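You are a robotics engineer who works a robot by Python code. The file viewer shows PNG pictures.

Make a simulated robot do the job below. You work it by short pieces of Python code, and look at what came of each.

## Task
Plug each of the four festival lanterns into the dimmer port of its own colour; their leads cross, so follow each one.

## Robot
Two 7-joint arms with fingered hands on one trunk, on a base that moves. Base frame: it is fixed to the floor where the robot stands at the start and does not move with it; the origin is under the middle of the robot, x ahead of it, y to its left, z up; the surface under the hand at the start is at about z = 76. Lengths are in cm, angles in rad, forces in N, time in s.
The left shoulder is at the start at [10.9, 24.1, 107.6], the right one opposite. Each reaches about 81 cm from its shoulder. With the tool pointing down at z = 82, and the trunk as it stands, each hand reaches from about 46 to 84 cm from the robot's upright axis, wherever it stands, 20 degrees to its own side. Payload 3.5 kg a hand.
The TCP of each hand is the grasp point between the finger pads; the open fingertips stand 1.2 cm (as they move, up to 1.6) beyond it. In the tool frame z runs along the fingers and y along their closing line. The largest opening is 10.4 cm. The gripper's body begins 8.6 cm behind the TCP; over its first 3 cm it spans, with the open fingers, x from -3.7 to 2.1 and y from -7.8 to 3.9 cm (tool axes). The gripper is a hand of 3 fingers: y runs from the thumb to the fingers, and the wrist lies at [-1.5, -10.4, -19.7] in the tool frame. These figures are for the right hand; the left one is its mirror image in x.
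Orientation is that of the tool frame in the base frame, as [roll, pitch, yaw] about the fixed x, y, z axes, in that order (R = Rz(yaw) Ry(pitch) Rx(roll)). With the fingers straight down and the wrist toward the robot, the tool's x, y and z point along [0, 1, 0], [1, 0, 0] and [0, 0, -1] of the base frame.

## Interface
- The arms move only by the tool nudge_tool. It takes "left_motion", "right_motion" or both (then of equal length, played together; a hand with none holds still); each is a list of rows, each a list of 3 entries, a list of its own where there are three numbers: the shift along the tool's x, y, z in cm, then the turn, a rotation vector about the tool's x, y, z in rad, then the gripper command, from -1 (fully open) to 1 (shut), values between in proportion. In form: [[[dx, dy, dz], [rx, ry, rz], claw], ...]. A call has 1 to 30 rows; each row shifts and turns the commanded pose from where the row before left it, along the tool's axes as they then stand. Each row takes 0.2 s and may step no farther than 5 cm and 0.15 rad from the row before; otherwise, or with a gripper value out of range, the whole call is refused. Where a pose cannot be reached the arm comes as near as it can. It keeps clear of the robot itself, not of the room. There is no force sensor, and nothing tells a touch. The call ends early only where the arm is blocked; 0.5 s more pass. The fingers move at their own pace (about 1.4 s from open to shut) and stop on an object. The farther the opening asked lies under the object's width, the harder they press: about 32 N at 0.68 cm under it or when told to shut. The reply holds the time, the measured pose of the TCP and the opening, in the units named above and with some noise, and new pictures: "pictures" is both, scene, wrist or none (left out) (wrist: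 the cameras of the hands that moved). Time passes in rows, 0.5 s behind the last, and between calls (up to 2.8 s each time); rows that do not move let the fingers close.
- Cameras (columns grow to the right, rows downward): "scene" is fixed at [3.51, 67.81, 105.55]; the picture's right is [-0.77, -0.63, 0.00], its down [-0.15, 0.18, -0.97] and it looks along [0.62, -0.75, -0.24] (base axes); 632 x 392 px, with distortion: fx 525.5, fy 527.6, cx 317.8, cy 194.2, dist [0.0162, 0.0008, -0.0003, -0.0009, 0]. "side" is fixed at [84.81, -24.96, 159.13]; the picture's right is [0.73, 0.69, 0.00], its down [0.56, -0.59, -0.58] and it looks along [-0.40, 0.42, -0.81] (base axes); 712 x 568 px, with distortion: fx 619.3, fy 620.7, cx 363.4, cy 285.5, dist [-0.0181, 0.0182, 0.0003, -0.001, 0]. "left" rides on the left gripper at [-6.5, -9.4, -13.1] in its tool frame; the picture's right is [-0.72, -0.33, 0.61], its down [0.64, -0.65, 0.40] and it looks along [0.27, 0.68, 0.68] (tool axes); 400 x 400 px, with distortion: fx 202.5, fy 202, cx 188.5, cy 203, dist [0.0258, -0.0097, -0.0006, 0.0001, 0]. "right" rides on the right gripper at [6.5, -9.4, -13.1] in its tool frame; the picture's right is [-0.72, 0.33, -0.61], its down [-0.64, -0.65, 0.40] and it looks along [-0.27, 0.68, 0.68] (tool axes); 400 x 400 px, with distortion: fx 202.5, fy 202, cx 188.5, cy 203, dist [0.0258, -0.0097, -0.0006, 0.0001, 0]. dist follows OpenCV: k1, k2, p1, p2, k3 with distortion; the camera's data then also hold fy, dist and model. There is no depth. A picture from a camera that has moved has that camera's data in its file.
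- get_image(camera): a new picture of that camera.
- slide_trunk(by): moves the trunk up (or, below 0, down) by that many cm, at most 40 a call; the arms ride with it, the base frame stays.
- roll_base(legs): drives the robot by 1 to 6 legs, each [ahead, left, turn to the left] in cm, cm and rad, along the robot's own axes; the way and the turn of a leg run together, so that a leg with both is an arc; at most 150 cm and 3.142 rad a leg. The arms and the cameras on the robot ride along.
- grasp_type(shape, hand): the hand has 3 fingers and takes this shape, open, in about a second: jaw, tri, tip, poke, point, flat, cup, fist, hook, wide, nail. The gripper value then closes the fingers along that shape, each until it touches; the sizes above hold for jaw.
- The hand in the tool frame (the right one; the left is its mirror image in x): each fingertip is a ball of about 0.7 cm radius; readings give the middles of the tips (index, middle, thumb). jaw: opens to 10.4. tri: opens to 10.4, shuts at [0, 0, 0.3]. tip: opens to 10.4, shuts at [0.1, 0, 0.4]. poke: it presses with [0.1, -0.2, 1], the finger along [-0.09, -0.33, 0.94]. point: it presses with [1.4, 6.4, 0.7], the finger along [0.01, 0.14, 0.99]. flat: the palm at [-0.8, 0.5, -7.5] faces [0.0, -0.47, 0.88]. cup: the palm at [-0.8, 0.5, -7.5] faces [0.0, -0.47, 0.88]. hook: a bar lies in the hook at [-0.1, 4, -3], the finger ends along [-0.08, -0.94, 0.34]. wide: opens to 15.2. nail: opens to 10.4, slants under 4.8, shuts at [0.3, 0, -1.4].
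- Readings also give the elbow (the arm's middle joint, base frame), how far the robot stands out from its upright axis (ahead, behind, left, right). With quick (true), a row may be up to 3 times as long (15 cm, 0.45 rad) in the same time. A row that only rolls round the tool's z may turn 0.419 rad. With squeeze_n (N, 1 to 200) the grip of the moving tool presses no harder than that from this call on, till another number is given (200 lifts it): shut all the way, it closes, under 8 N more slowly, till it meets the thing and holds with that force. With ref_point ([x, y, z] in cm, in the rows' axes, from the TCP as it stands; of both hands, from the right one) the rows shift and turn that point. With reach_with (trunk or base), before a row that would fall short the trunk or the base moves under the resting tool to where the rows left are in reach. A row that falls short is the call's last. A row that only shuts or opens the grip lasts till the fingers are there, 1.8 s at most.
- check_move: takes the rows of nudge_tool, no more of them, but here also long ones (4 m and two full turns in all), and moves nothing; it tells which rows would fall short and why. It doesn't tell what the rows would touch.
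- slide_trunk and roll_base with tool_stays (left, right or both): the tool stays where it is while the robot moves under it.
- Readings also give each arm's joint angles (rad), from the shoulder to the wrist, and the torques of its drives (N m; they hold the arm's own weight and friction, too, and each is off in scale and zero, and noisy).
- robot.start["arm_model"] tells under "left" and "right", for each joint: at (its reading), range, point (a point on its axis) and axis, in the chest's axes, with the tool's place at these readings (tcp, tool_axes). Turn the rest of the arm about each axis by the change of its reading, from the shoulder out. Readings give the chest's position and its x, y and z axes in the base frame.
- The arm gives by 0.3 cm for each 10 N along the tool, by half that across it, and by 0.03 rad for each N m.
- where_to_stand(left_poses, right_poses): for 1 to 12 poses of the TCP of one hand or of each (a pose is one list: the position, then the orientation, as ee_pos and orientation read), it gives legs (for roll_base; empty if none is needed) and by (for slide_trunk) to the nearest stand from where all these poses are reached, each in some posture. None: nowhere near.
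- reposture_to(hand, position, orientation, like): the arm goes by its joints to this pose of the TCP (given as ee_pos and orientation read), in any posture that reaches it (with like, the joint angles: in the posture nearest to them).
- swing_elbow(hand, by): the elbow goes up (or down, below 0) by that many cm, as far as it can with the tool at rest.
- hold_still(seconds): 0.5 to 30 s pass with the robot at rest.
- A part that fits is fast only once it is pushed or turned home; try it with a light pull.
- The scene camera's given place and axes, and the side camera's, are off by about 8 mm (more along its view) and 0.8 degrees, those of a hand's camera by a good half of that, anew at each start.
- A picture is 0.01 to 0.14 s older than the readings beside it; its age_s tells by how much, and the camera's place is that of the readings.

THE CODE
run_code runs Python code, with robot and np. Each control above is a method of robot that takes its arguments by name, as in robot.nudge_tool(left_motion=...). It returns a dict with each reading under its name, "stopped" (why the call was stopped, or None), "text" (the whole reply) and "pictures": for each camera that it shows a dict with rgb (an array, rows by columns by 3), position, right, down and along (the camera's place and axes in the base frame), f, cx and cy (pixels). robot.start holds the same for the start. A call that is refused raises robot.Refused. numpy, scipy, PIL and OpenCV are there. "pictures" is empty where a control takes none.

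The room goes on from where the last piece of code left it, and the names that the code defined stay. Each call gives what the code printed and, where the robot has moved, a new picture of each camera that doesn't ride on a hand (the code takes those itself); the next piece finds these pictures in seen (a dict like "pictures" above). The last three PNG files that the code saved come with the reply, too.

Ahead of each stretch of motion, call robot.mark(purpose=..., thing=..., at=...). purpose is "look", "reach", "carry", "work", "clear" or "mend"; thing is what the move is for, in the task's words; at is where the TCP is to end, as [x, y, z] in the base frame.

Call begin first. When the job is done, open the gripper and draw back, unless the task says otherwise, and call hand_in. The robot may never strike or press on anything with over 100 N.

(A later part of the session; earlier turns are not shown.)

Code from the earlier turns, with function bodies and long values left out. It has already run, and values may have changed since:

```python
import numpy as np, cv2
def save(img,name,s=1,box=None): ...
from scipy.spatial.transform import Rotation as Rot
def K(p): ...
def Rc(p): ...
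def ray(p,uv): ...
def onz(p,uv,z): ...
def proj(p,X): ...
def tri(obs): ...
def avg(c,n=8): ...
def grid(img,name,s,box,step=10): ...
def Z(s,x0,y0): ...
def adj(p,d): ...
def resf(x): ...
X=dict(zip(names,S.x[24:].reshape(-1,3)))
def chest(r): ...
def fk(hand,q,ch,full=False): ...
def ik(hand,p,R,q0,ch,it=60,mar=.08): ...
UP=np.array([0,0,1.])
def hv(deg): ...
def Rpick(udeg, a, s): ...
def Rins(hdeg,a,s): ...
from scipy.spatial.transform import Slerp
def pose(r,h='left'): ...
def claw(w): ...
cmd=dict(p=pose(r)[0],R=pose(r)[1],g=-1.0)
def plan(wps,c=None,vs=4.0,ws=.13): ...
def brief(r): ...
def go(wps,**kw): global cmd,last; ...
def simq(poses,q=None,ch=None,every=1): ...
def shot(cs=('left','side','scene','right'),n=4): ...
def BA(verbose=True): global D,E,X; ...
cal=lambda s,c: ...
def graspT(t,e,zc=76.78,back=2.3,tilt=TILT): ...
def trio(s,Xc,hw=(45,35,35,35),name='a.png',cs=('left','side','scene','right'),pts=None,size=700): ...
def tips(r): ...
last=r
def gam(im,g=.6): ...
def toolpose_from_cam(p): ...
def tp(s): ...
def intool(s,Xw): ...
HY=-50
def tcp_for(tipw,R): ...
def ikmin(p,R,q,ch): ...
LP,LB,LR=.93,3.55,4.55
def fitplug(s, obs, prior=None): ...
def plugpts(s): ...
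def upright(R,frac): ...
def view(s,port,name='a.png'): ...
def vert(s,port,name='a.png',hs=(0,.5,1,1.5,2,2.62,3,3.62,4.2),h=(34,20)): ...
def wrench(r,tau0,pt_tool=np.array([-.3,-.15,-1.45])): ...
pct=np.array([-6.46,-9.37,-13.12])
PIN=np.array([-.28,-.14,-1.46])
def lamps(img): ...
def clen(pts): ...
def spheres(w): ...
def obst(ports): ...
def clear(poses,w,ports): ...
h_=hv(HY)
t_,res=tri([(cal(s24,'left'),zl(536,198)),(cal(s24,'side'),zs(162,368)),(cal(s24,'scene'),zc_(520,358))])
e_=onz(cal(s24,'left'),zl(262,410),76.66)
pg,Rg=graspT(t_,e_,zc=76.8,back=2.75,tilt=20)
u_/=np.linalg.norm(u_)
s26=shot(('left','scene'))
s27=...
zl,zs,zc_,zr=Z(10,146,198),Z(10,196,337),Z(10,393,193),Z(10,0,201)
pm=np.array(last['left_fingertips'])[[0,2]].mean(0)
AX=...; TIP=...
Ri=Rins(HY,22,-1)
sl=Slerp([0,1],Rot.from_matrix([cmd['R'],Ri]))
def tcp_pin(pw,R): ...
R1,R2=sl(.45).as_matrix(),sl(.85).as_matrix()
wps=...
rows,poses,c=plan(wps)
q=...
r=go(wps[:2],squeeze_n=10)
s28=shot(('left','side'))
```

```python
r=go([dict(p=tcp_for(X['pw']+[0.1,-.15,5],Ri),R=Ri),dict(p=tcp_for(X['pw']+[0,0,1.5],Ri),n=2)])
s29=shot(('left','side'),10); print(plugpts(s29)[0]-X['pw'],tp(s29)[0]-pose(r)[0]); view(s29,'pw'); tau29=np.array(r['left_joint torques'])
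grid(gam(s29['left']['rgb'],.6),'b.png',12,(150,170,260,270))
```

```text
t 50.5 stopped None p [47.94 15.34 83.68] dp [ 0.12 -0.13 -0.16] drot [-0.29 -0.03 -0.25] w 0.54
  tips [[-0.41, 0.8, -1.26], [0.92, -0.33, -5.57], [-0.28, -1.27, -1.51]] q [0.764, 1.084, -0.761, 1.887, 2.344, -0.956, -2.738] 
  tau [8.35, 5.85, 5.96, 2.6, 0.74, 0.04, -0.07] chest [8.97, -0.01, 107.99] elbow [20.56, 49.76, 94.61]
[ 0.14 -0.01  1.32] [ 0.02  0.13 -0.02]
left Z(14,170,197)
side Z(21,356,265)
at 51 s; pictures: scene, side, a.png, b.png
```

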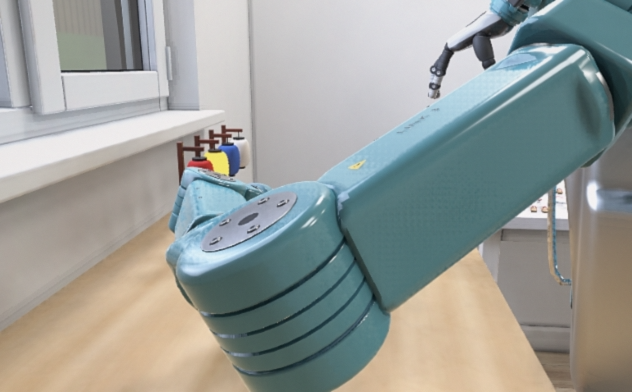

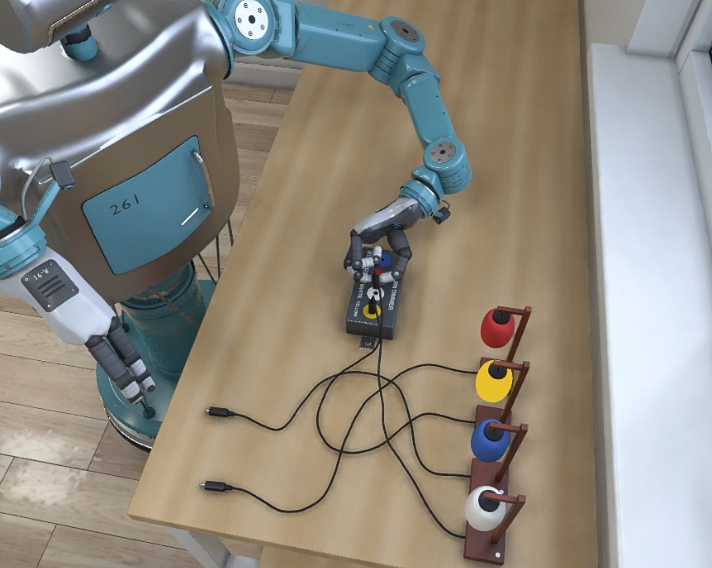

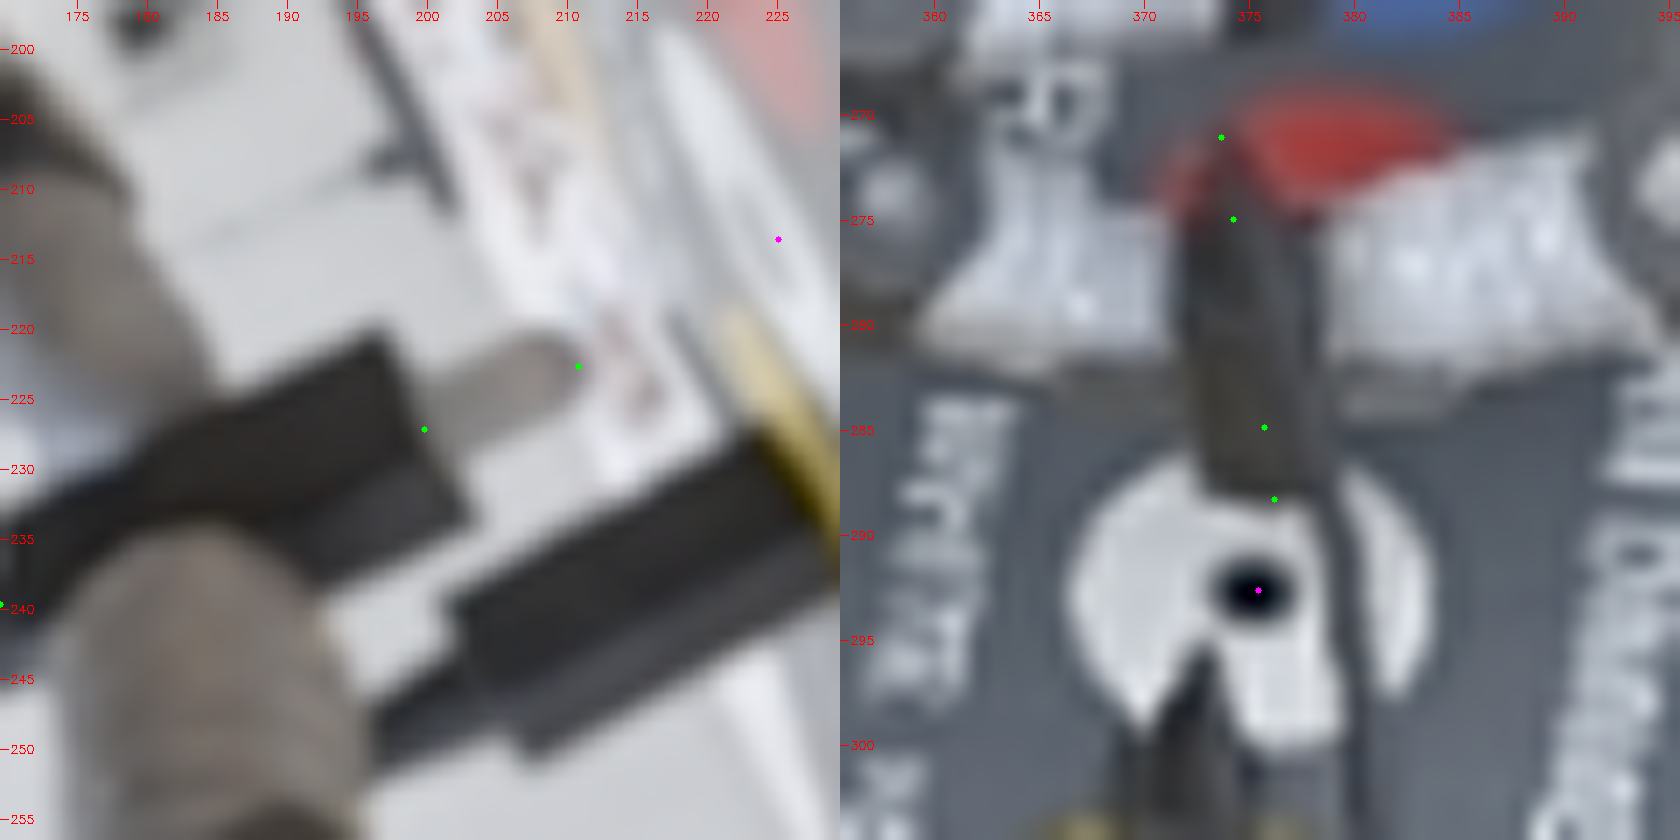

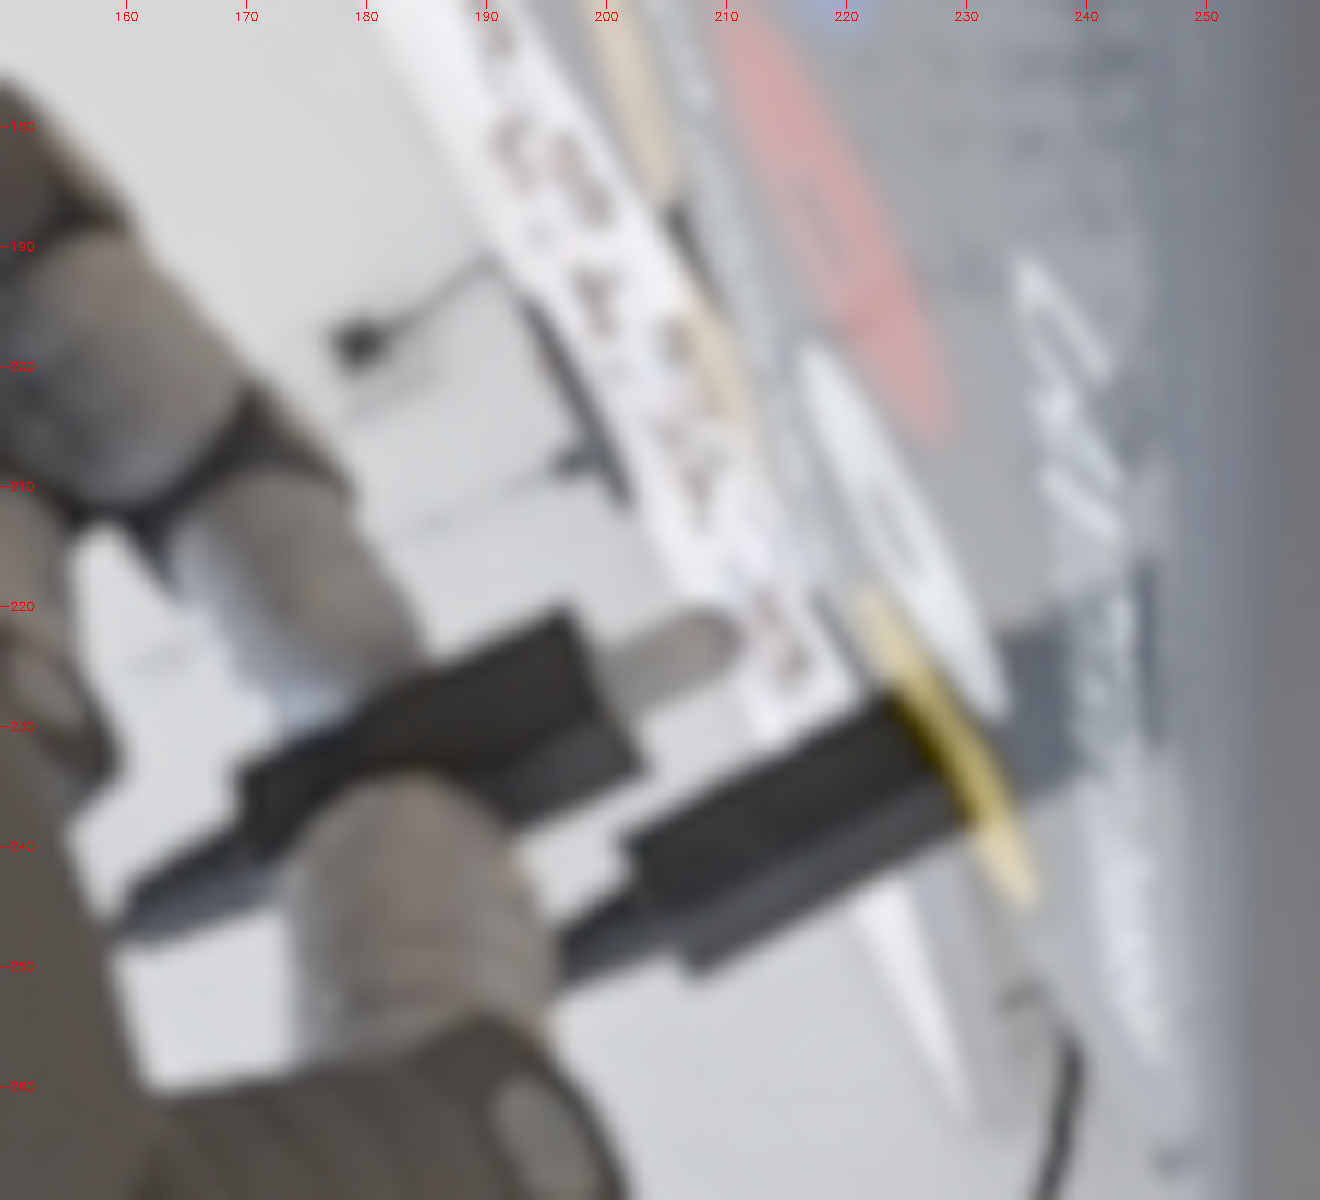

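```python
zb=Z(12,150,170); zs=Z(21,356,265)
pm=np.array(last['left_fingertips'])[[0,2]].mean(0)
TIP,AX=fitplug(s29,[('left',zb(742,632),0,.5),('left',zb(608,688),LP,.4),('left',zb(680,657),None,.3),('left',zb(122,918),LR,.8),
  ('side',zs(420+4,440),LP,.5),('side',zs(411+4,300),None,.4),('side',zs(395+4,150),None,.7)],pm)
R_=upright(cmd['R'],.85)
offs=tp(s29)[0]-cmd['p']; print('offs',offs,'cam z seated',(tcp_for(X['pw']-[0,0,LP],R_)+R_@pct)[2])
r=go([dict(p=tcp_for(X['pw']+[0,0,.25],R_)-offs,R=R_,n=2)])
s30=shot(('left','side'),10); print(plugpts(s30)[0]-X['pw'],tp(s30)[0]-pose(r)[0]); view(s30,'pw')
```

```text
res [-0.31 -0.4   0.62  0.25  0.09 -0.53 -0.04 -0.11 -0.59  0.31 -0.11 -0.21  0.96] 
tip [-2.63 -0.4  -0.38] axis [ 0.94  0.06 -0.33] world tip [47.41 16.74 81.36] world axis [-0.02 -0.07  1.  ]
offs [ 0.14  0.   -0.17] cam z seated 79.43531219519792
t 51.4 stopped None p [47.89 15.61 82.65] dp [ 0.14 -0.03 -0.23] drot [-0.19  0.17 -0.18] w 0.54
  tips [[-0.41, 0.8, -1.26], [0.92, -0.33, -5.57], [-0.28, -1.27, -1.51]] q [0.686, 1.042, -0.702, 1.829, 2.382, -1.0, -2.803] 
  tau [8.23, 5.21, 6.07, 2.83, 0.89, -0.14, -0.16] chest [9.08, -0.08, 108.09] elbow [19.92, 49.14, 93.25]
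[ 0.01 -0.07  0.23] [ 0.01 -0.02  0.04]
left Z(14,170,197)
side Z(21,355,269)
at 51 s; pictures: scene, side, a.png
```

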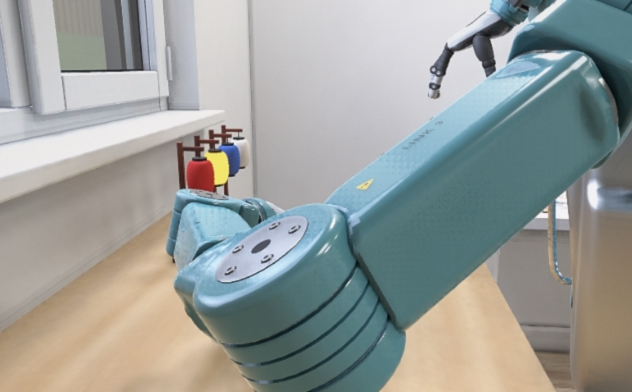

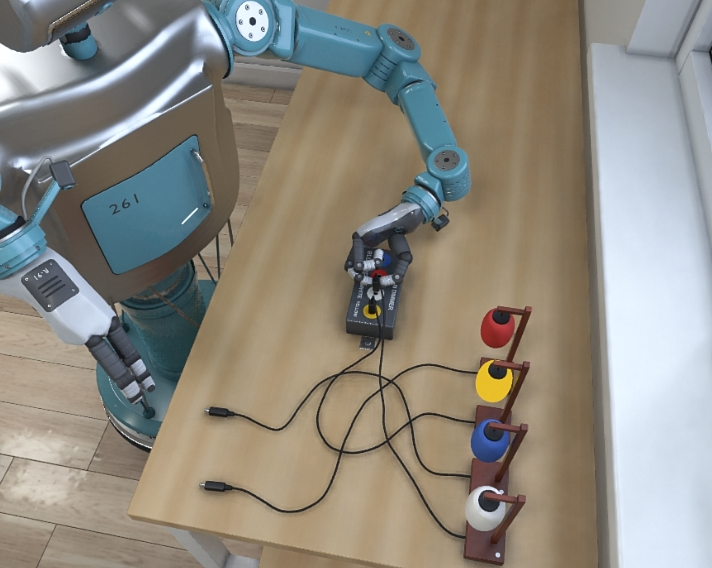

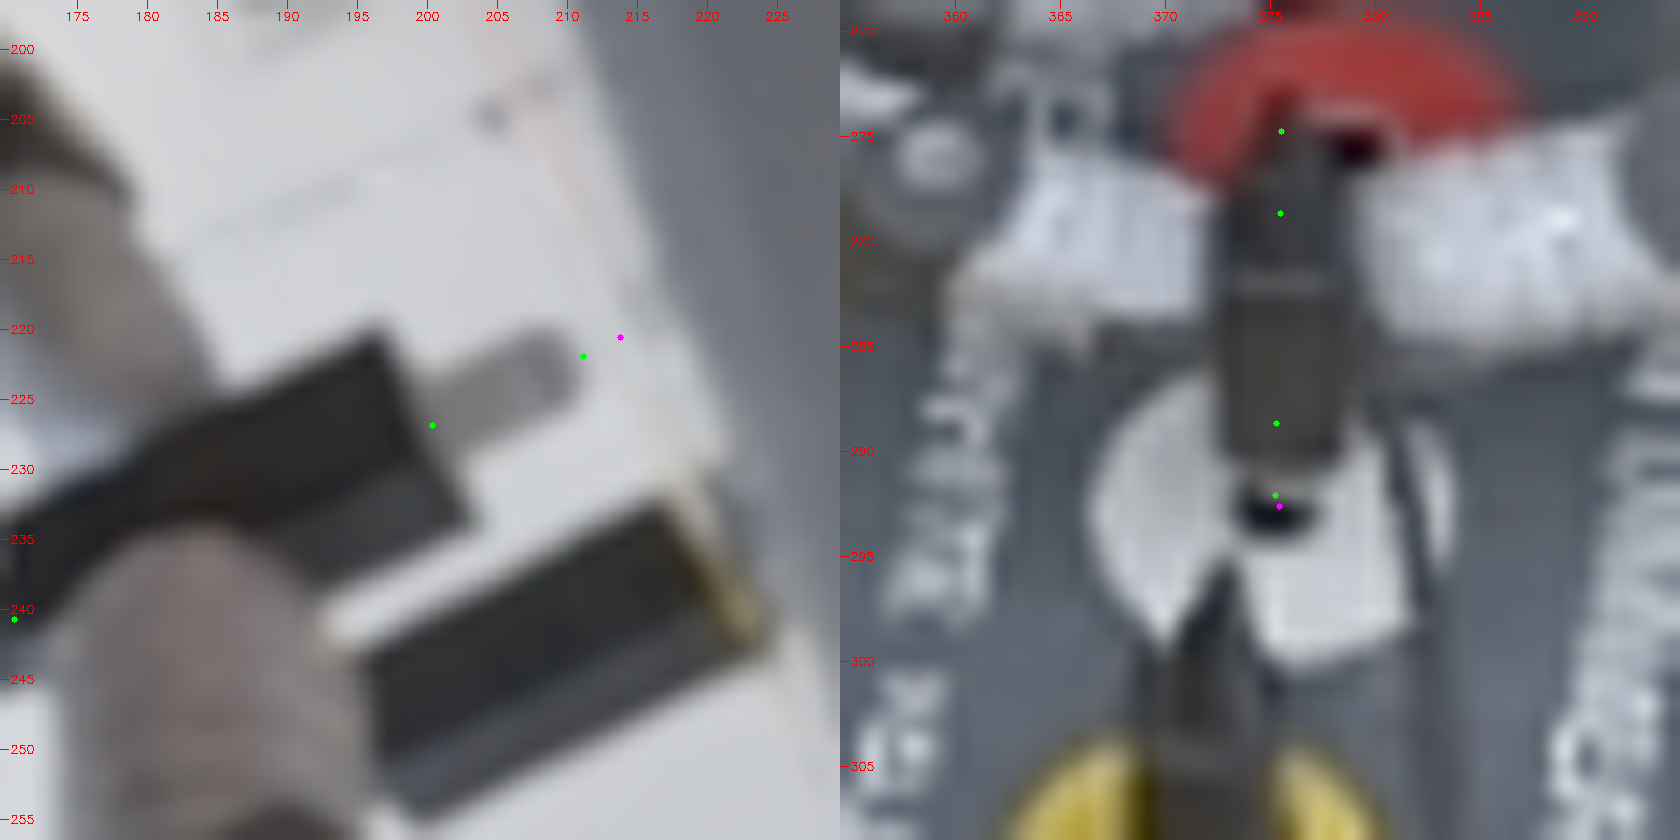

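```python
def force(r,tau0):
    p,R,pts,axs=fk('left',r['left_joint angles'],chest(r),True); dt=np.array(r['left_joint torques'])-tau0
    J=np.cross(axs,(p+R@PIN-pts)/100); W=np.array([1,1,1,1.3,2.5,2.5,3])
    return np.linalg.lstsq(J*W[:,None],-dt*W,rcond=None)[0]
tau0=(tau29+np.array(r['left_joint torques']))/2
robot.mark(purpose='work',thing="white lantern's plug",at=[float(v) for v in pose(r)[0]+[0,0,-1.2]])
r=go([dict(p=cmd['p']+[0,.03,-.62],n=2)]); F=force(r,tau0); print('F',F)
s31=shot(('left','side'),6); vert(s31,'pw','b.png')
if F[2]<4:
    r=go([dict(n=2),dict(p=cmd['p']+[0,0,-1.15],n=4)],squeeze_n=22); print('F',force(r,tau0))
    s32=shot(('left','side'),6); vert(s32,'pw'); print(lamps(s32['side']['rgb']))
```

```text
t 52.4 stopped None p [47.8  15.71 82.22] dp [ 0.05  0.04 -0.04] drot [-0.19  0.17 -0.18] w 0.54
  tips [[-0.41, 0.8, -1.26], [0.75, -0.27, -5.6], [-0.28, -1.27, -1.51]] q [0.642, 1.014, -0.646, 1.82, 2.344, -1.025, -2.787] 
  tau [8.04, 6.68, 4.82, 1.88, 0.27, -0.25, -0.03] chest [9.07, -0.09, 108.07] elbow [19.85, 48.91, 92.3]
F [ 0.74 -2.26  2.22]
left Z(12,155,198)
side Z(21,356,266)
t 53.9 stopped None p [47.91 15.65 81.34] dp [ 0.16 -0.02  0.23] drot [-0.22 -0.1  -0.27] w 0.39
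  tips [[-0.26, 0.81, -1.28], [0.78, -0.29, -5.82], [-0.17, -1.16, -1.54]] q [0.59, 0.97, -0.579, 1.799, 2.295, -1.061, -2.78] 
  tau [4.1, 6.96, 2.11, -0.34, -1.07, -0.69, 0.22] chest [9.04, -0.12, 108.06] elbow [19.28, 48.06, 91.2]
F [ 1.43 -2.21 11.55]
left Z(12,145,203)
side Z(21,356,266)
{'red': array([132.,  38.,  34.]), 'yellow': array([233., 192.,  41.]), 'blue': array([ 48.,  72., 130.]), 'white': array([234., 233., 212.])}
at 54 s; pictures: scene, side, b.png, a.png
```

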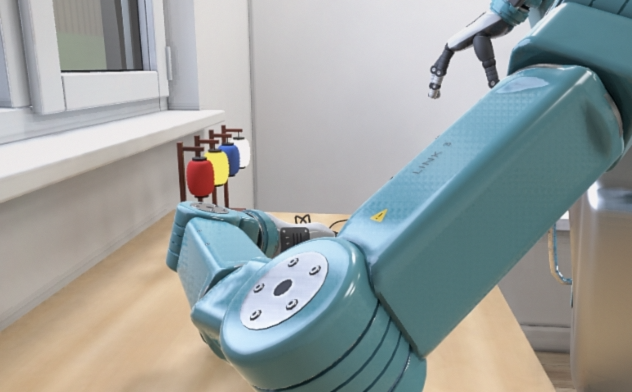

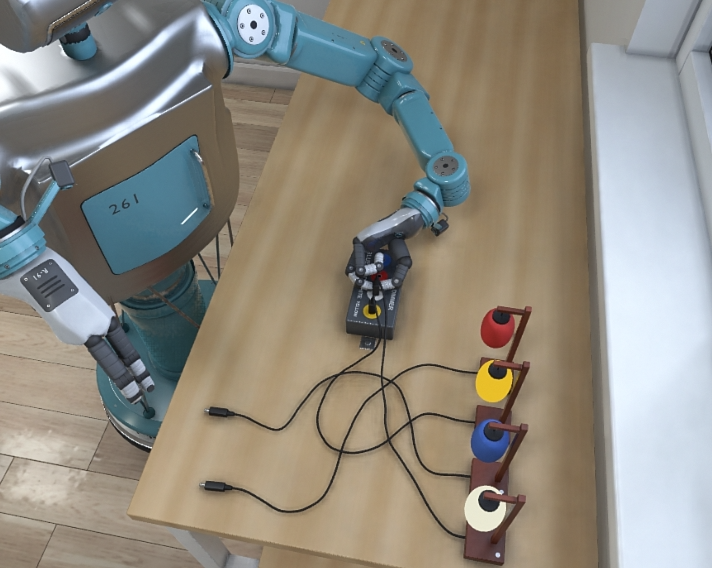

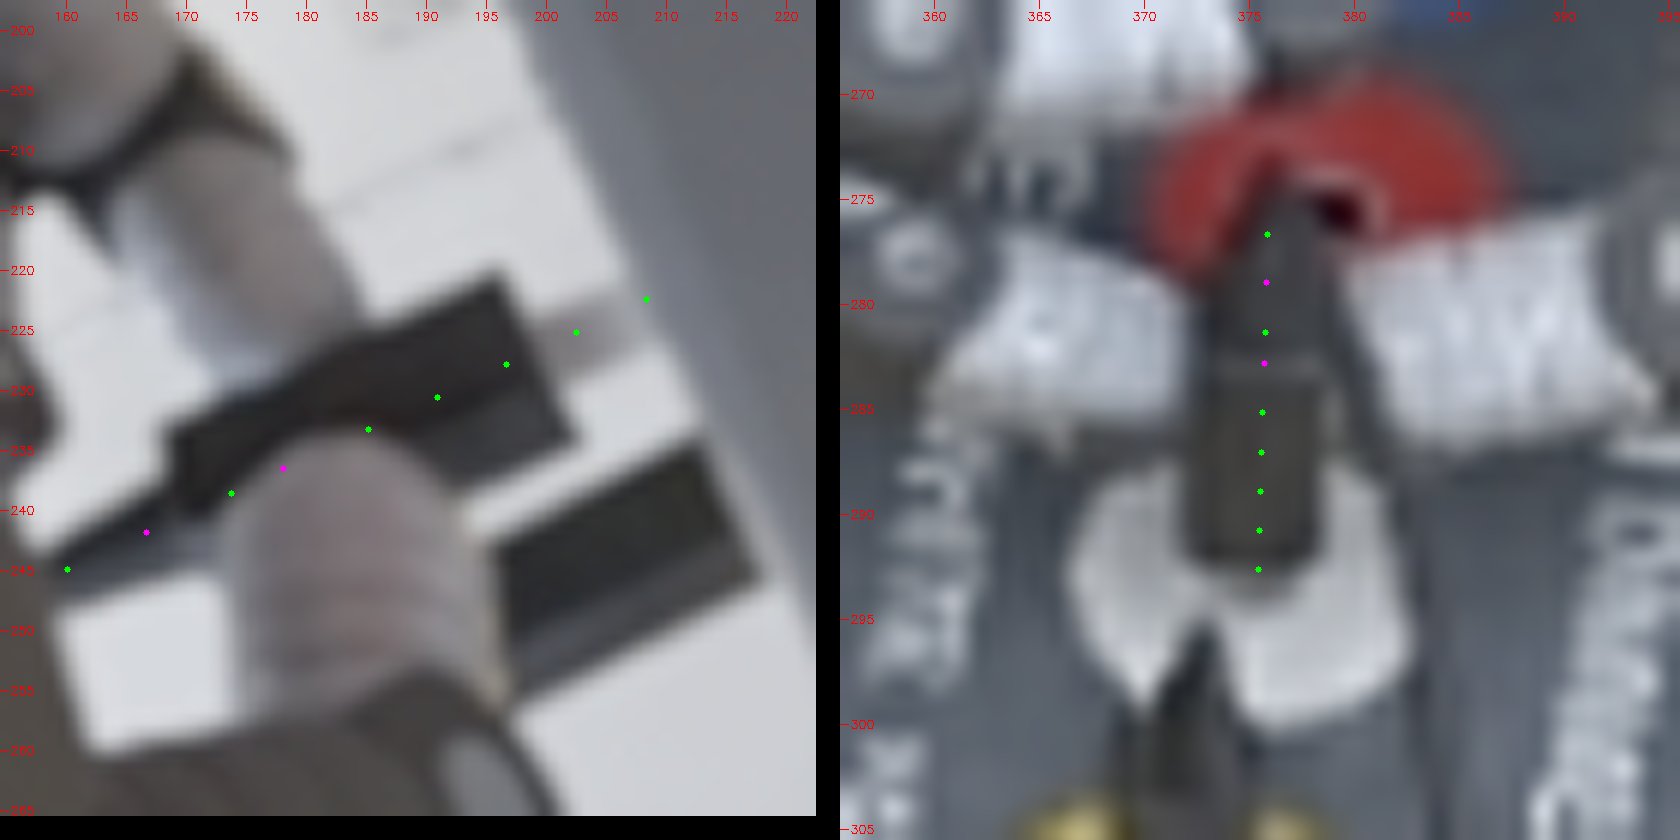

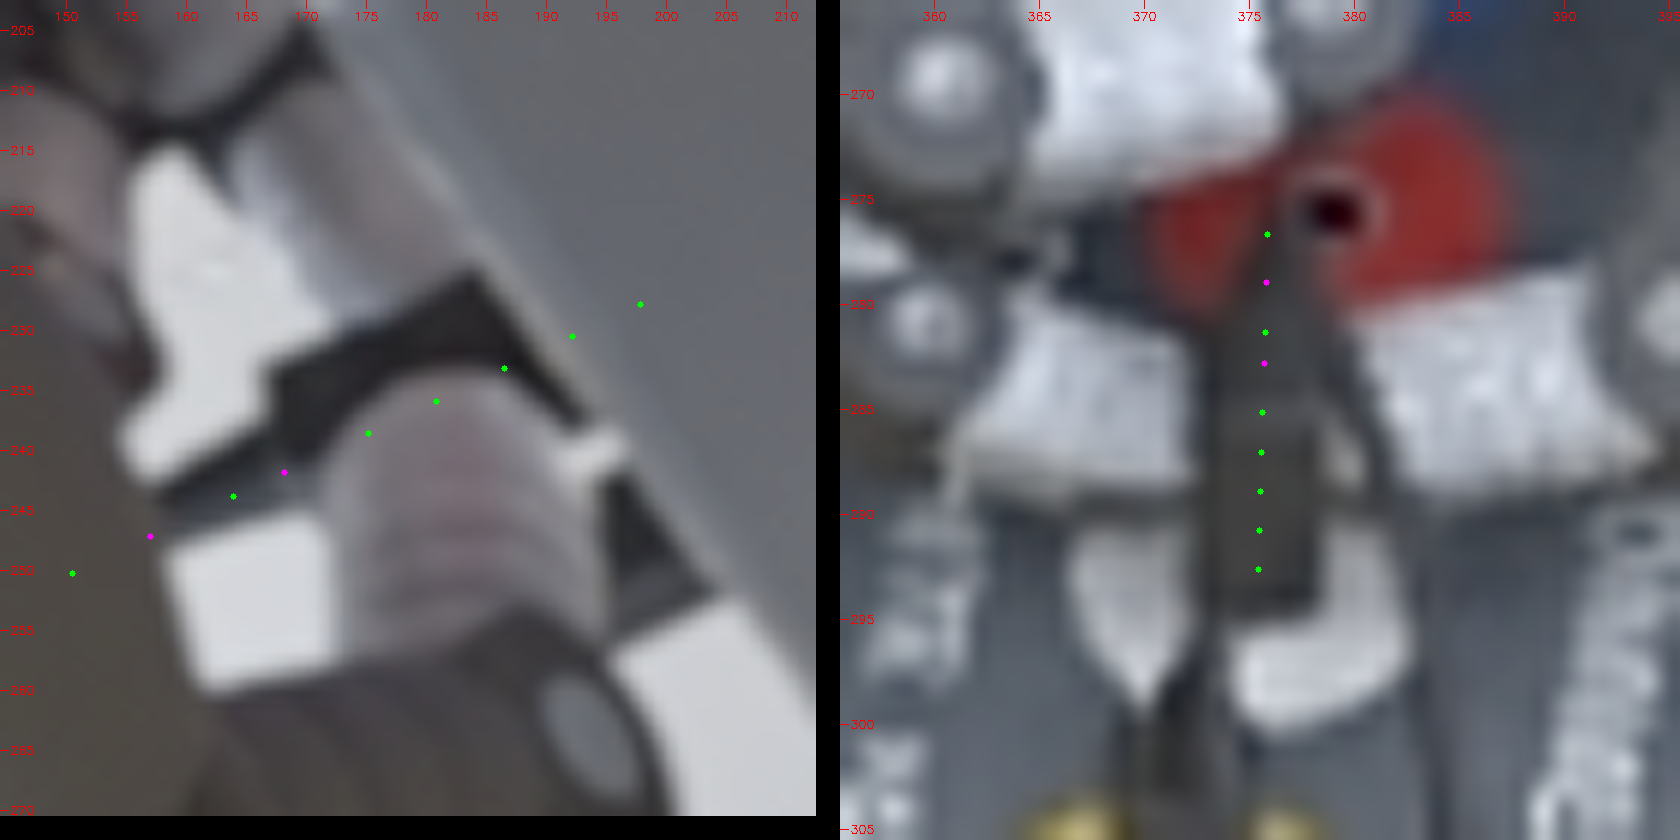

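```python
r=go([dict(p=cmd['p']+[0,0,-.22])]); print('F',force(r,tau0))
s33=shot(('left','side'),6); vert(s33,'pw','b.png')
r=go([dict(p=cmd['p']+[0,0,1.05],n=3)],squeeze_n=5); print('F',force(r,tau0))
s34=shot(('left','side'),6); vert(s34,'pw'); print(lamps(s34['side']['rgb']))
```

```text
t 54.3 stopped None p [47.91 15.65 81.31] dp [ 0.16 -0.02  0.42] drot [-0.22 -0.1  -0.27] w 0.39
  tips [[-0.25, 0.83, -1.32], [0.78, -0.29, -5.82], [-0.17, -1.16, -1.54]] q [0.588, 0.969, -0.579, 1.799, 2.295, -1.063, -2.782] 
  tau [2.98, 6.88, 1.14, -0.6, -1.52, -0.76, 0.21] chest [8.9, 0.08, 108.03] elbow [19.01, 47.97, 91.29]
F [ 1.45 -1.24 14.43]
left Z(12,144,203)
side Z(21,356,266)
t 55.4 stopped None p [47.74 15.63 81.67] dp [-0.01 -0.04 -0.27] drot [-0.06 -0.01 -0.28] w 0.49
  tips [[-0.33, 0.81, -1.3], [0.78, -0.29, -5.82], [-0.41, -1.34, -1.5]] q [0.592, 0.976, -0.574, 1.813, 2.292, -1.059, -2.763] 
  tau [9.23, 5.24, 7.1, 3.45, 1.69, -0.11, -0.23] chest [9.05, -0.04, 107.95] elbow [18.96, 48.2, 91.29]
F [ 0.95 -0.34 -4.14]
left Z(12,148,202)
side Z(21,356,266)
{'red': array([133.,  39.,  34.]), 'yellow': array([233., 192.,  41.]), 'blue': array([ 49.,  73., 130.]), 'white': array([235., 233., 211.])}
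at 55 s; pictures: scene, side, b.png, a.png
```

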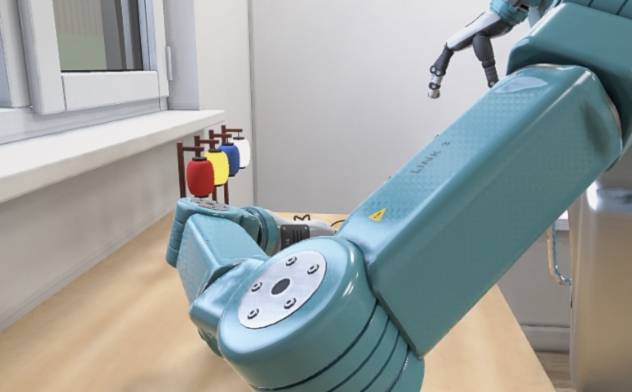

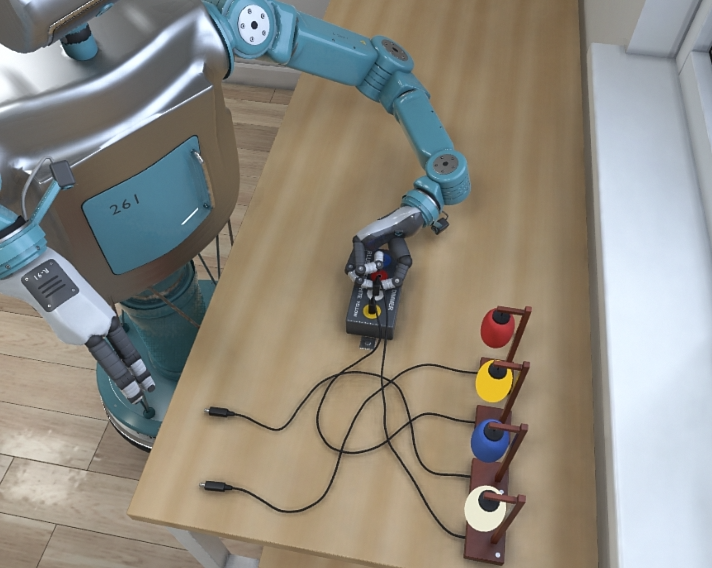

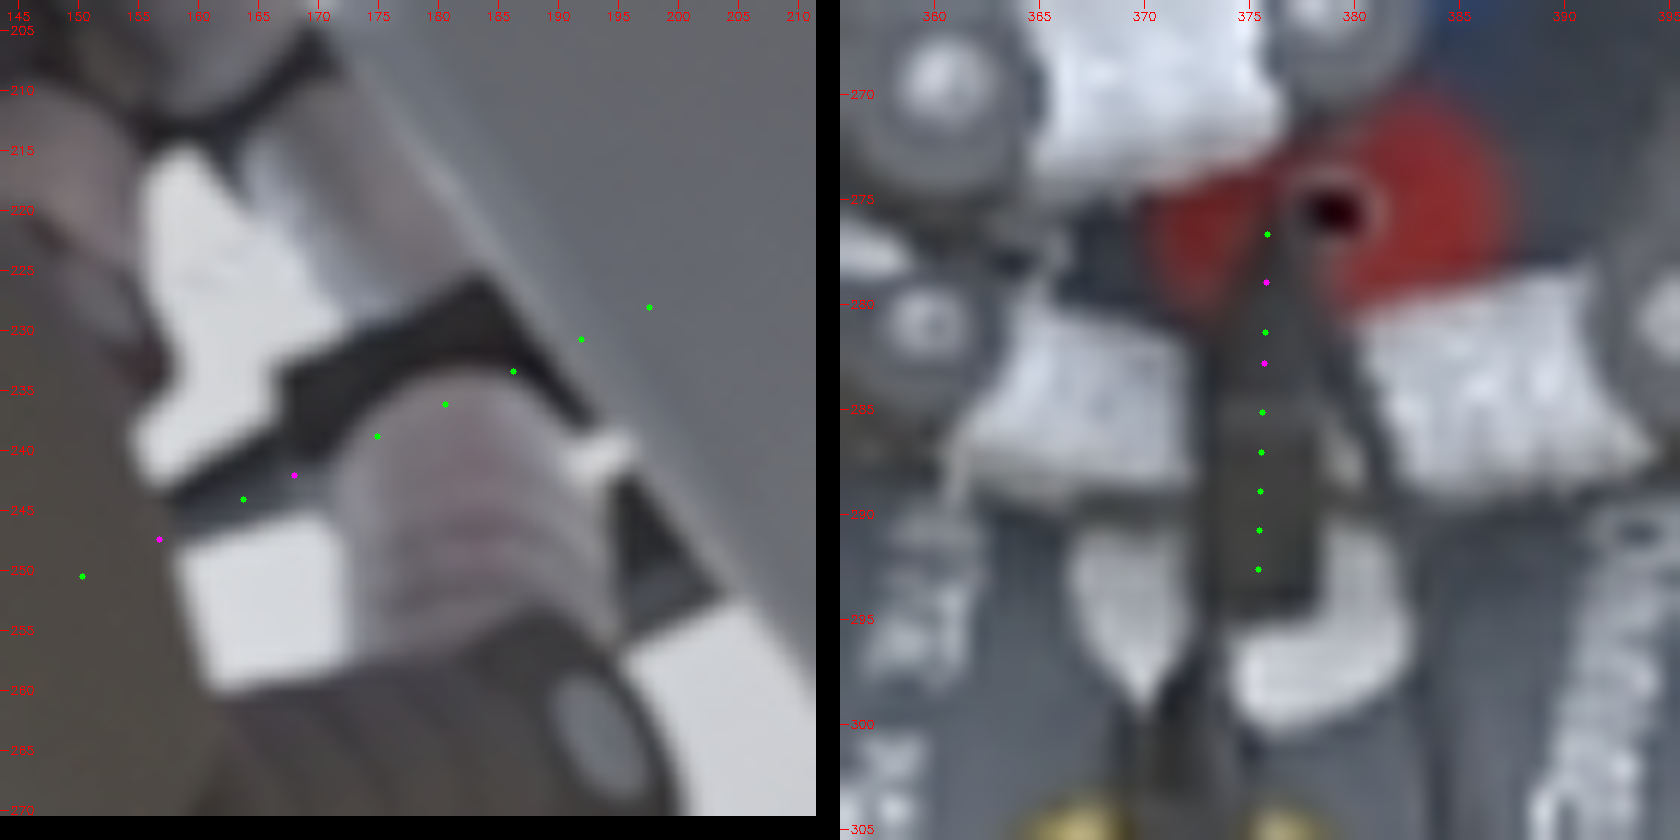

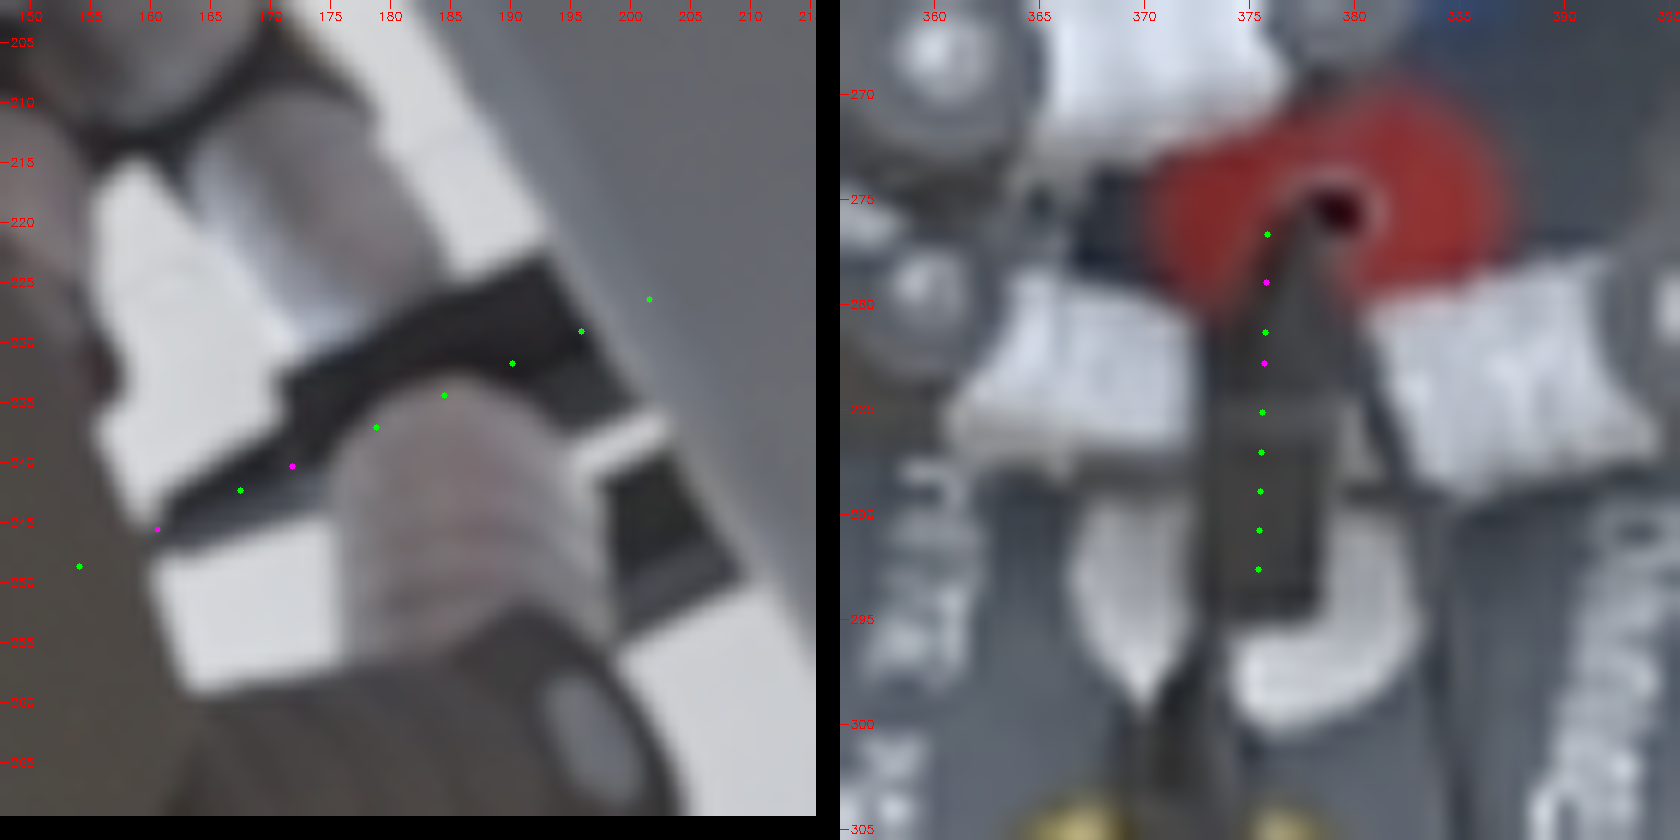

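```python
def armclear(pts,ports):
    Ob=obst(ports); out=[]
    S_=[(pts[2]+(pts[3]-pts[2])*k,4.8) for k in (.4,.6,.8)]+[(pts[3],6.8)]+[(pts[3]+(pts[5]-pts[3])*k,5) for k in (.25,.5,.75)]+[(pts[5],5.5)]
    Cn=np.array([s[0] for s in S_]); rr=np.array([s[1] for s in S_])
    d=(np.linalg.norm(Cn[:,None]-Ob[None],axis=2)-rr[:,None]).min()
    bl=(Cn-(X['pw']+X['pr'])/2)@np.array([hv(33.2),hv(123.2),UP]).T
    db=(np.linalg.norm(np.maximum(np.abs(bl-[0,0,-2])-[3.7,8,2],0),axis=1)-rr).min()
    return np.array([d,db,(Cn[:,2]-rr).min()-76.05])
def simrun(poses,ports,w=2.3,q=None,every=1):
    q=last['left_joint angles'] if q is None else q
    for i,((p,R),cl) in enumerate(zip(poses,clear(poses,w,ports))):
        for k in range(2): q,e,pts=ikmin(p,R,q,chest(last))
        if i%every==0 or i==len(poses)-1: print(i,p.round(1),'hand',np.array(cl),'arm',armclear(pts,ports).round(1),q,'e%.1f'%e,pts[3].round(0))
    return q
grid(avg('side',6)['rgb'],'a.png',8,(190,385,330,525))
pD,RD=graspT(X['tD'].copy(),X['eD'].copy(),zc=76.8,back=2.7,tilt=20); pD[2]=75.36
p=cmd['p']
Rm=Slerp([0,1],Rot.from_matrix([cmd['R'],RD]))(.55).as_matrix()
w_rel=[dict(p=p+[0,0,-.2],g=claw(2.3),gnow=True,n=2),dict(p=p-2.6*h_+[0,0,2.4],n=2)]
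w_go=[dict(p=np.array([41.5,6,89.5]),R=Rm),dict(p=pD+[0,0,3],R=RD),dict(p=pD)]
rows,poses,c=plan(w_rel+w_go); qD=simrun(poses,['py','pw'])
print(robot.check_move(left_motion=rows)['text'])
```

```text
0 [47.8 15.7 81.8] hand [0.3 0.7 1.9] arm [14.7  7.9  7.9] [ 0.59  0.98 -0.57  1.83  2.29 -1.05 -2.76] e0.0 [19. 48. 91.]
1 [47.8 15.7 81.7] hand [0.3 0.6 1.8] arm [14.7  7.8  7.8] [ 0.59  0.98 -0.57  1.82  2.29 -1.05 -2.76] e0.0 [19. 48. 91.]
2 [46.9 16.7 83. ] hand [1.  1.9 3.1] arm [16.1  9.5  9.1] [ 0.56  1.04 -0.53  1.87  2.33 -1.05 -2.76] e0.0 [18. 49. 92.]
3 [46.1 17.7 84.3] hand [2.  3.2 4.4] arm [17.5 11.2 10.4] [ 0.53  1.09 -0.49  1.91  2.38 -1.05 -2.76] e0.0 [17. 50. 94.]
4 [45.6 16.4 84.9] hand [1.1 3.7 5.5] arm [16.6 11.2 11.6] [ 0.54  1.13 -0.53  2.    2.35 -0.93 -2.58] e0.0 [17. 51. 94.]
5 [45.1 15.1 85.5] hand [0.9 4.2 6.8] arm [15.9 11.6 12.5] [ 0.58  1.16 -0.58  2.09  2.29 -0.82 -2.39] e0.0 [18. 51. 95.]
6 [44.6 13.8 86.1] hand [0.8 4.7 8.1] arm [15.4 12.2 13.3] [ 0.65  1.18 -0.65  2.16  2.21 -0.72 -2.16] e0.0 [18. 51. 96.]
7 [44.  12.5 86.6] hand [1.3 5.3 9.3] arm [15.  13.  14.1] [ 0.74  1.19 -0.73  2.23  2.09 -0.64 -1.88] e0.0 [19. 51. 97.]
8 [43.5 11.2 87.2] hand [2.4 5.8 9.9] arm [14.9 13.9 14.7] [ 0.86  1.18 -0.83  2.29  1.92 -0.59 -1.56] e0.0 [20. 51. 98.]
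9 [43.   9.9 87.8] hand [ 3.8  6.6 10.5] arm [15.  14.9 15. ] [ 0.97  1.16 -0.91  2.34  1.73 -0.58 -1.21] e0.0 [22. 51. 98.]
10 [42.5  8.6 88.4] hand [ 5.3  7.5 11.2] arm [15.3 16.  15.1] [ 1.05  1.12 -0.96  2.38  1.54 -0.62 -0.87] e0.0 [23. 50. 98.]
11 [42.   7.3 88.9] hand [ 6.8  8.6 11.8] arm [15.8 17.2 14.8] [ 1.12  1.05 -0.98  2.41  1.4  -0.7  -0.57] e0.0 [25. 49. 98.]
12 [41.5  6.  89.5] hand [ 8.4  9.9 12.6] arm [16.5 18.4 14.4] [ 1.17  0.98 -0.99  2.42  1.3  -0.8  -0.32] e0.0 [27. 48. 97.]
13 [42.8  2.8 88.1] hand [ 8.8  9.3 11.3] arm [14.3 16.4 12.5] [ 1.19  0.82 -1.04  2.34  1.18 -0.89 -0.14] e0.0 [30. 44. 95.]
14 [44.1 -0.3 86.7] hand [ 9.1  9.2 10.1] arm [12.6 14.  11.2] [ 1.21  0.67 -1.08  2.23  1.1  -0.96 -0.01] e0.0 [32. 41. 94.]
15 [45.4 -3.5 85.3] hand [10.  10.3  8.9] arm [10.6 12.1 10.2] [ 1.22  0.53 -1.11  2.1   1.05 -1.01  0.09] e0.0 [34. 37. 93.]
16 [46.7 -6.7 83.9] hand [10.8 11.6  7.7] arm [8.9 9.5 9.7] [ 1.24  0.4  -1.14  1.96  1.03 -1.04  0.16] e0.0 [36. 33. 93.]
17 [48.  -9.9 82.5] hand [10.6 13.6  6.5] arm [7.  7.2 9.4] [ 1.25  0.27 -1.15  1.79  1.02 -1.06  0.22] e0.0 [37. 30. 92.]
18 [ 49.3 -13.   81.1] hand [11.3 15.1  5.4] arm [6.2 5.9 9.5] [ 1.26  0.15 -1.17  1.61  1.03 -1.06  0.26] e0.0 [37. 26. 92.]
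19 [ 50.6 -16.2  79.8] hand [12.7 16.1  4.1] arm [ 5.8  6.  10. ] [ 1.28  0.02 -1.17  1.39  1.05 -1.05  0.27] e0.0 [37. 22. 93.]
20 [ 51.9 -19.4  78.4] hand [14.4 17.7  2.7] arm [ 6.2  7.6 11. ] [ 1.31 -0.13 -1.16  1.13  1.09 -1.03  0.25] e0.0 [37. 17. 94.]
21 [ 51.9 -19.4  75.4] hand [12.5 15.7 -0.3] arm [6.1 6.8 9.8] [ 1.26 -0.14 -1.18  1.07  1.08 -0.97  0.2 ] e0.0 [37. 17. 93.]
every row is in reach
left fingertips at the last pose, as now bent (base frame): [[52.4, -19.9, 76.6], [53.8, -17.5, 80.4], [51.2, -18.3, 76.8]]
at 55 s; pictures: scene, side, a.png
```

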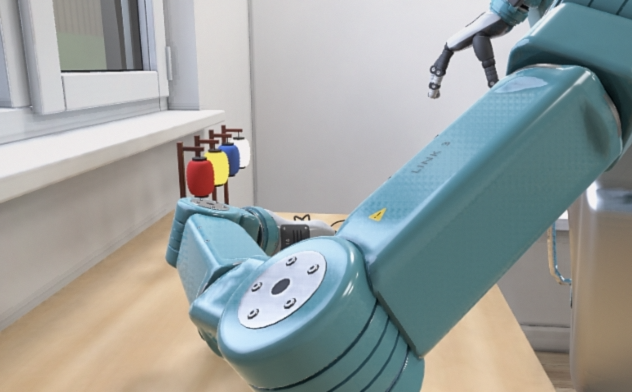

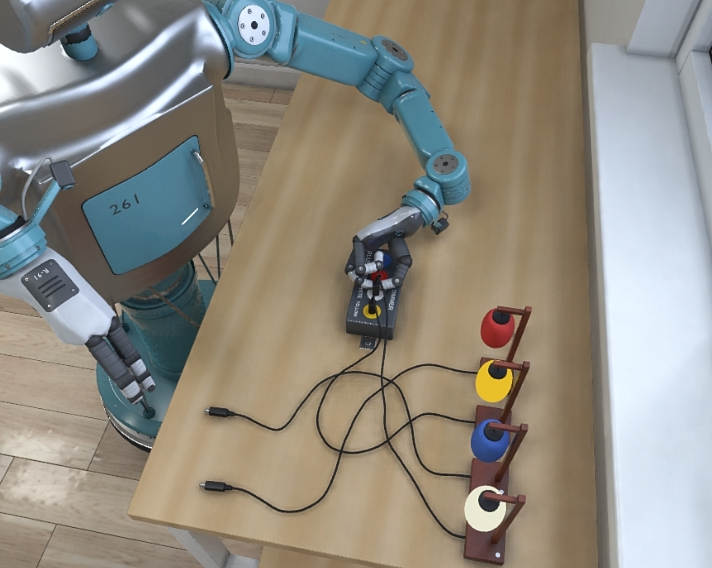

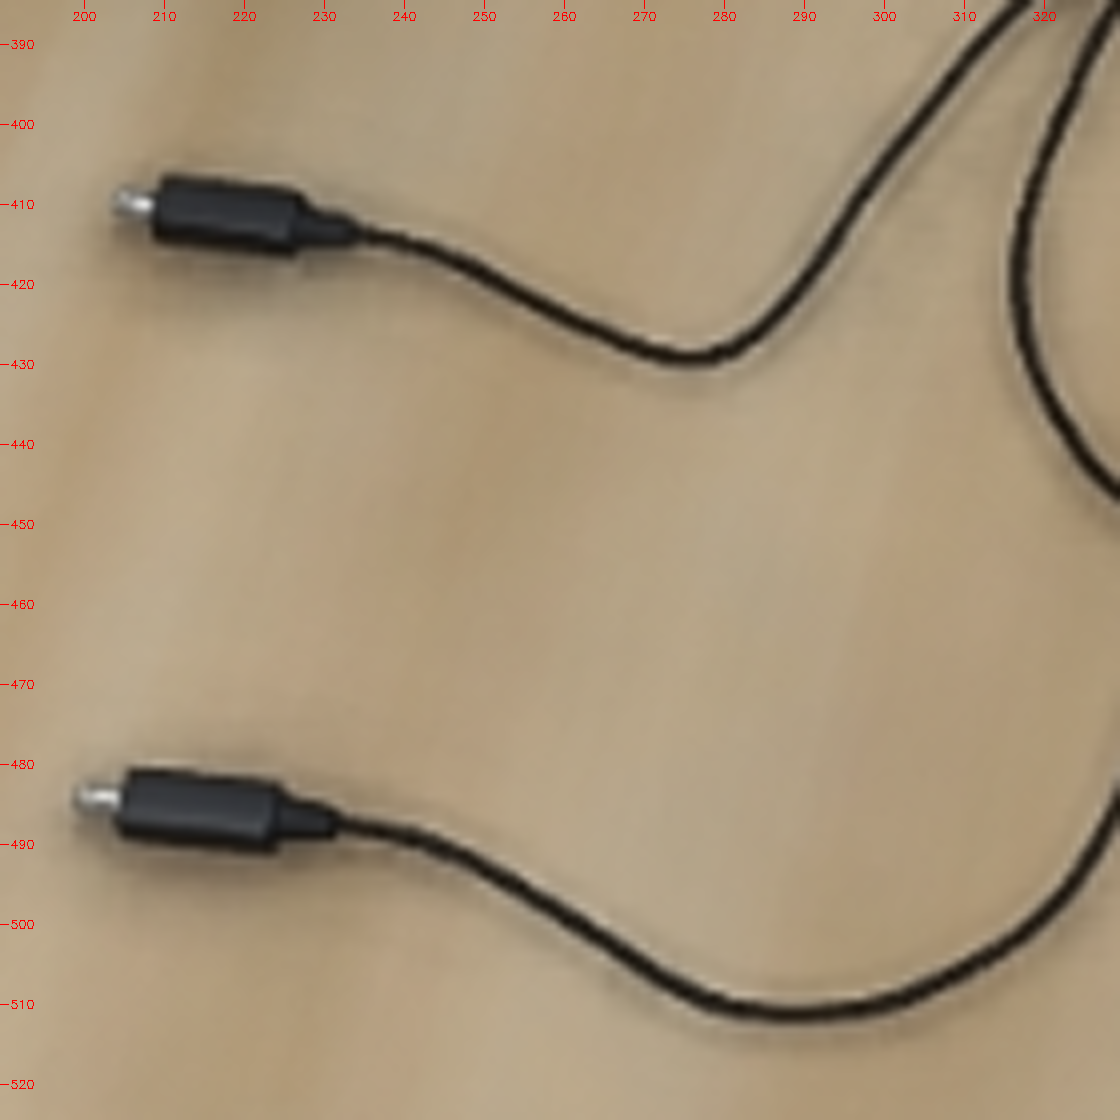

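```python
robot.mark(purpose='clear',thing="white lantern's plug",at=[float(v) for v in w_rel[1]['p']])
r=go(w_rel)
s35=shot(('left','side'),4); trio(s35,X['pw']+[0,0,1.5],hw=(50,35),cs=('left','side'),name='b.png')
robot.mark(purpose='reach',thing="red lantern's plug",at=[float(v) for v in pD])
r=go([w_go[0],dict(p=pD+[0,0,2.2],R=RD)])
s36=shot(); print(tips(r),lamps(s36['side']['rgb']))
trio(s36,(X['tD']+X['eD'])/2,hw=(50,35,35,35),pts=np.vstack([tips(r),X['tD'],X['eD']]))
```

```text
t 57.5 stopped None p [46.15 17.73 84.23] dp [ 0.07  0.07 -0.11] drot [-0.14  0.13 -0.08] w 2.33
  tips [[-0.19, 1.85, -1.36], [0.83, -0.34, -4.68], [-0.36, -2.02, -1.49]] q [0.496, 1.058, -0.447, 1.894, 2.339, -1.084, -2.738] 
  tau [7.8, 6.35, 5.39, 2.1, 0.86, -0.19, -0.14] chest [8.98, -0.03, 108.08] elbow [17.18, 49.81, 92.81]
left x0,y0,s 169 187 7
side x0,y0,s 341 252 10
t 61.6 stopped None p [ 51.91 -19.49  77.46] dp [ 0.   -0.09 -0.1 ] drot [ 0.07 -0.24 -0.09] w 2.32
  tips [[-0.19, 1.85, -1.36], [0.83, -0.34, -4.68], [-0.36, -2.02, -1.49]] q [1.299, -0.136, -1.178, 1.098, 1.096, -0.998, 0.23] 
  tau [14.36, -5.16, 4.96, 3.3, 0.39, 0.36, -0.16] chest [8.99, -0.04, 108.03] elbow [36.91, 17.4, 93.68]
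[[ 53.25 -20.79  78.81]
 [ 50.82 -17.78  78.98]] {'red': array([133.,  39.,  35.]), 'yellow': array([234., 193.,  41.]), 'blue': array([ 49.,  73., 131.]), 'white': array([235., 235., 212.])}
left x0,y0,s 144 194 7
side x0,y0,s 180 451 10
scene x0,y0,s 374 185 10
right x0,y0,s 87 202 10
at 62 s; pictures: scene, side, b.png, a.png
```

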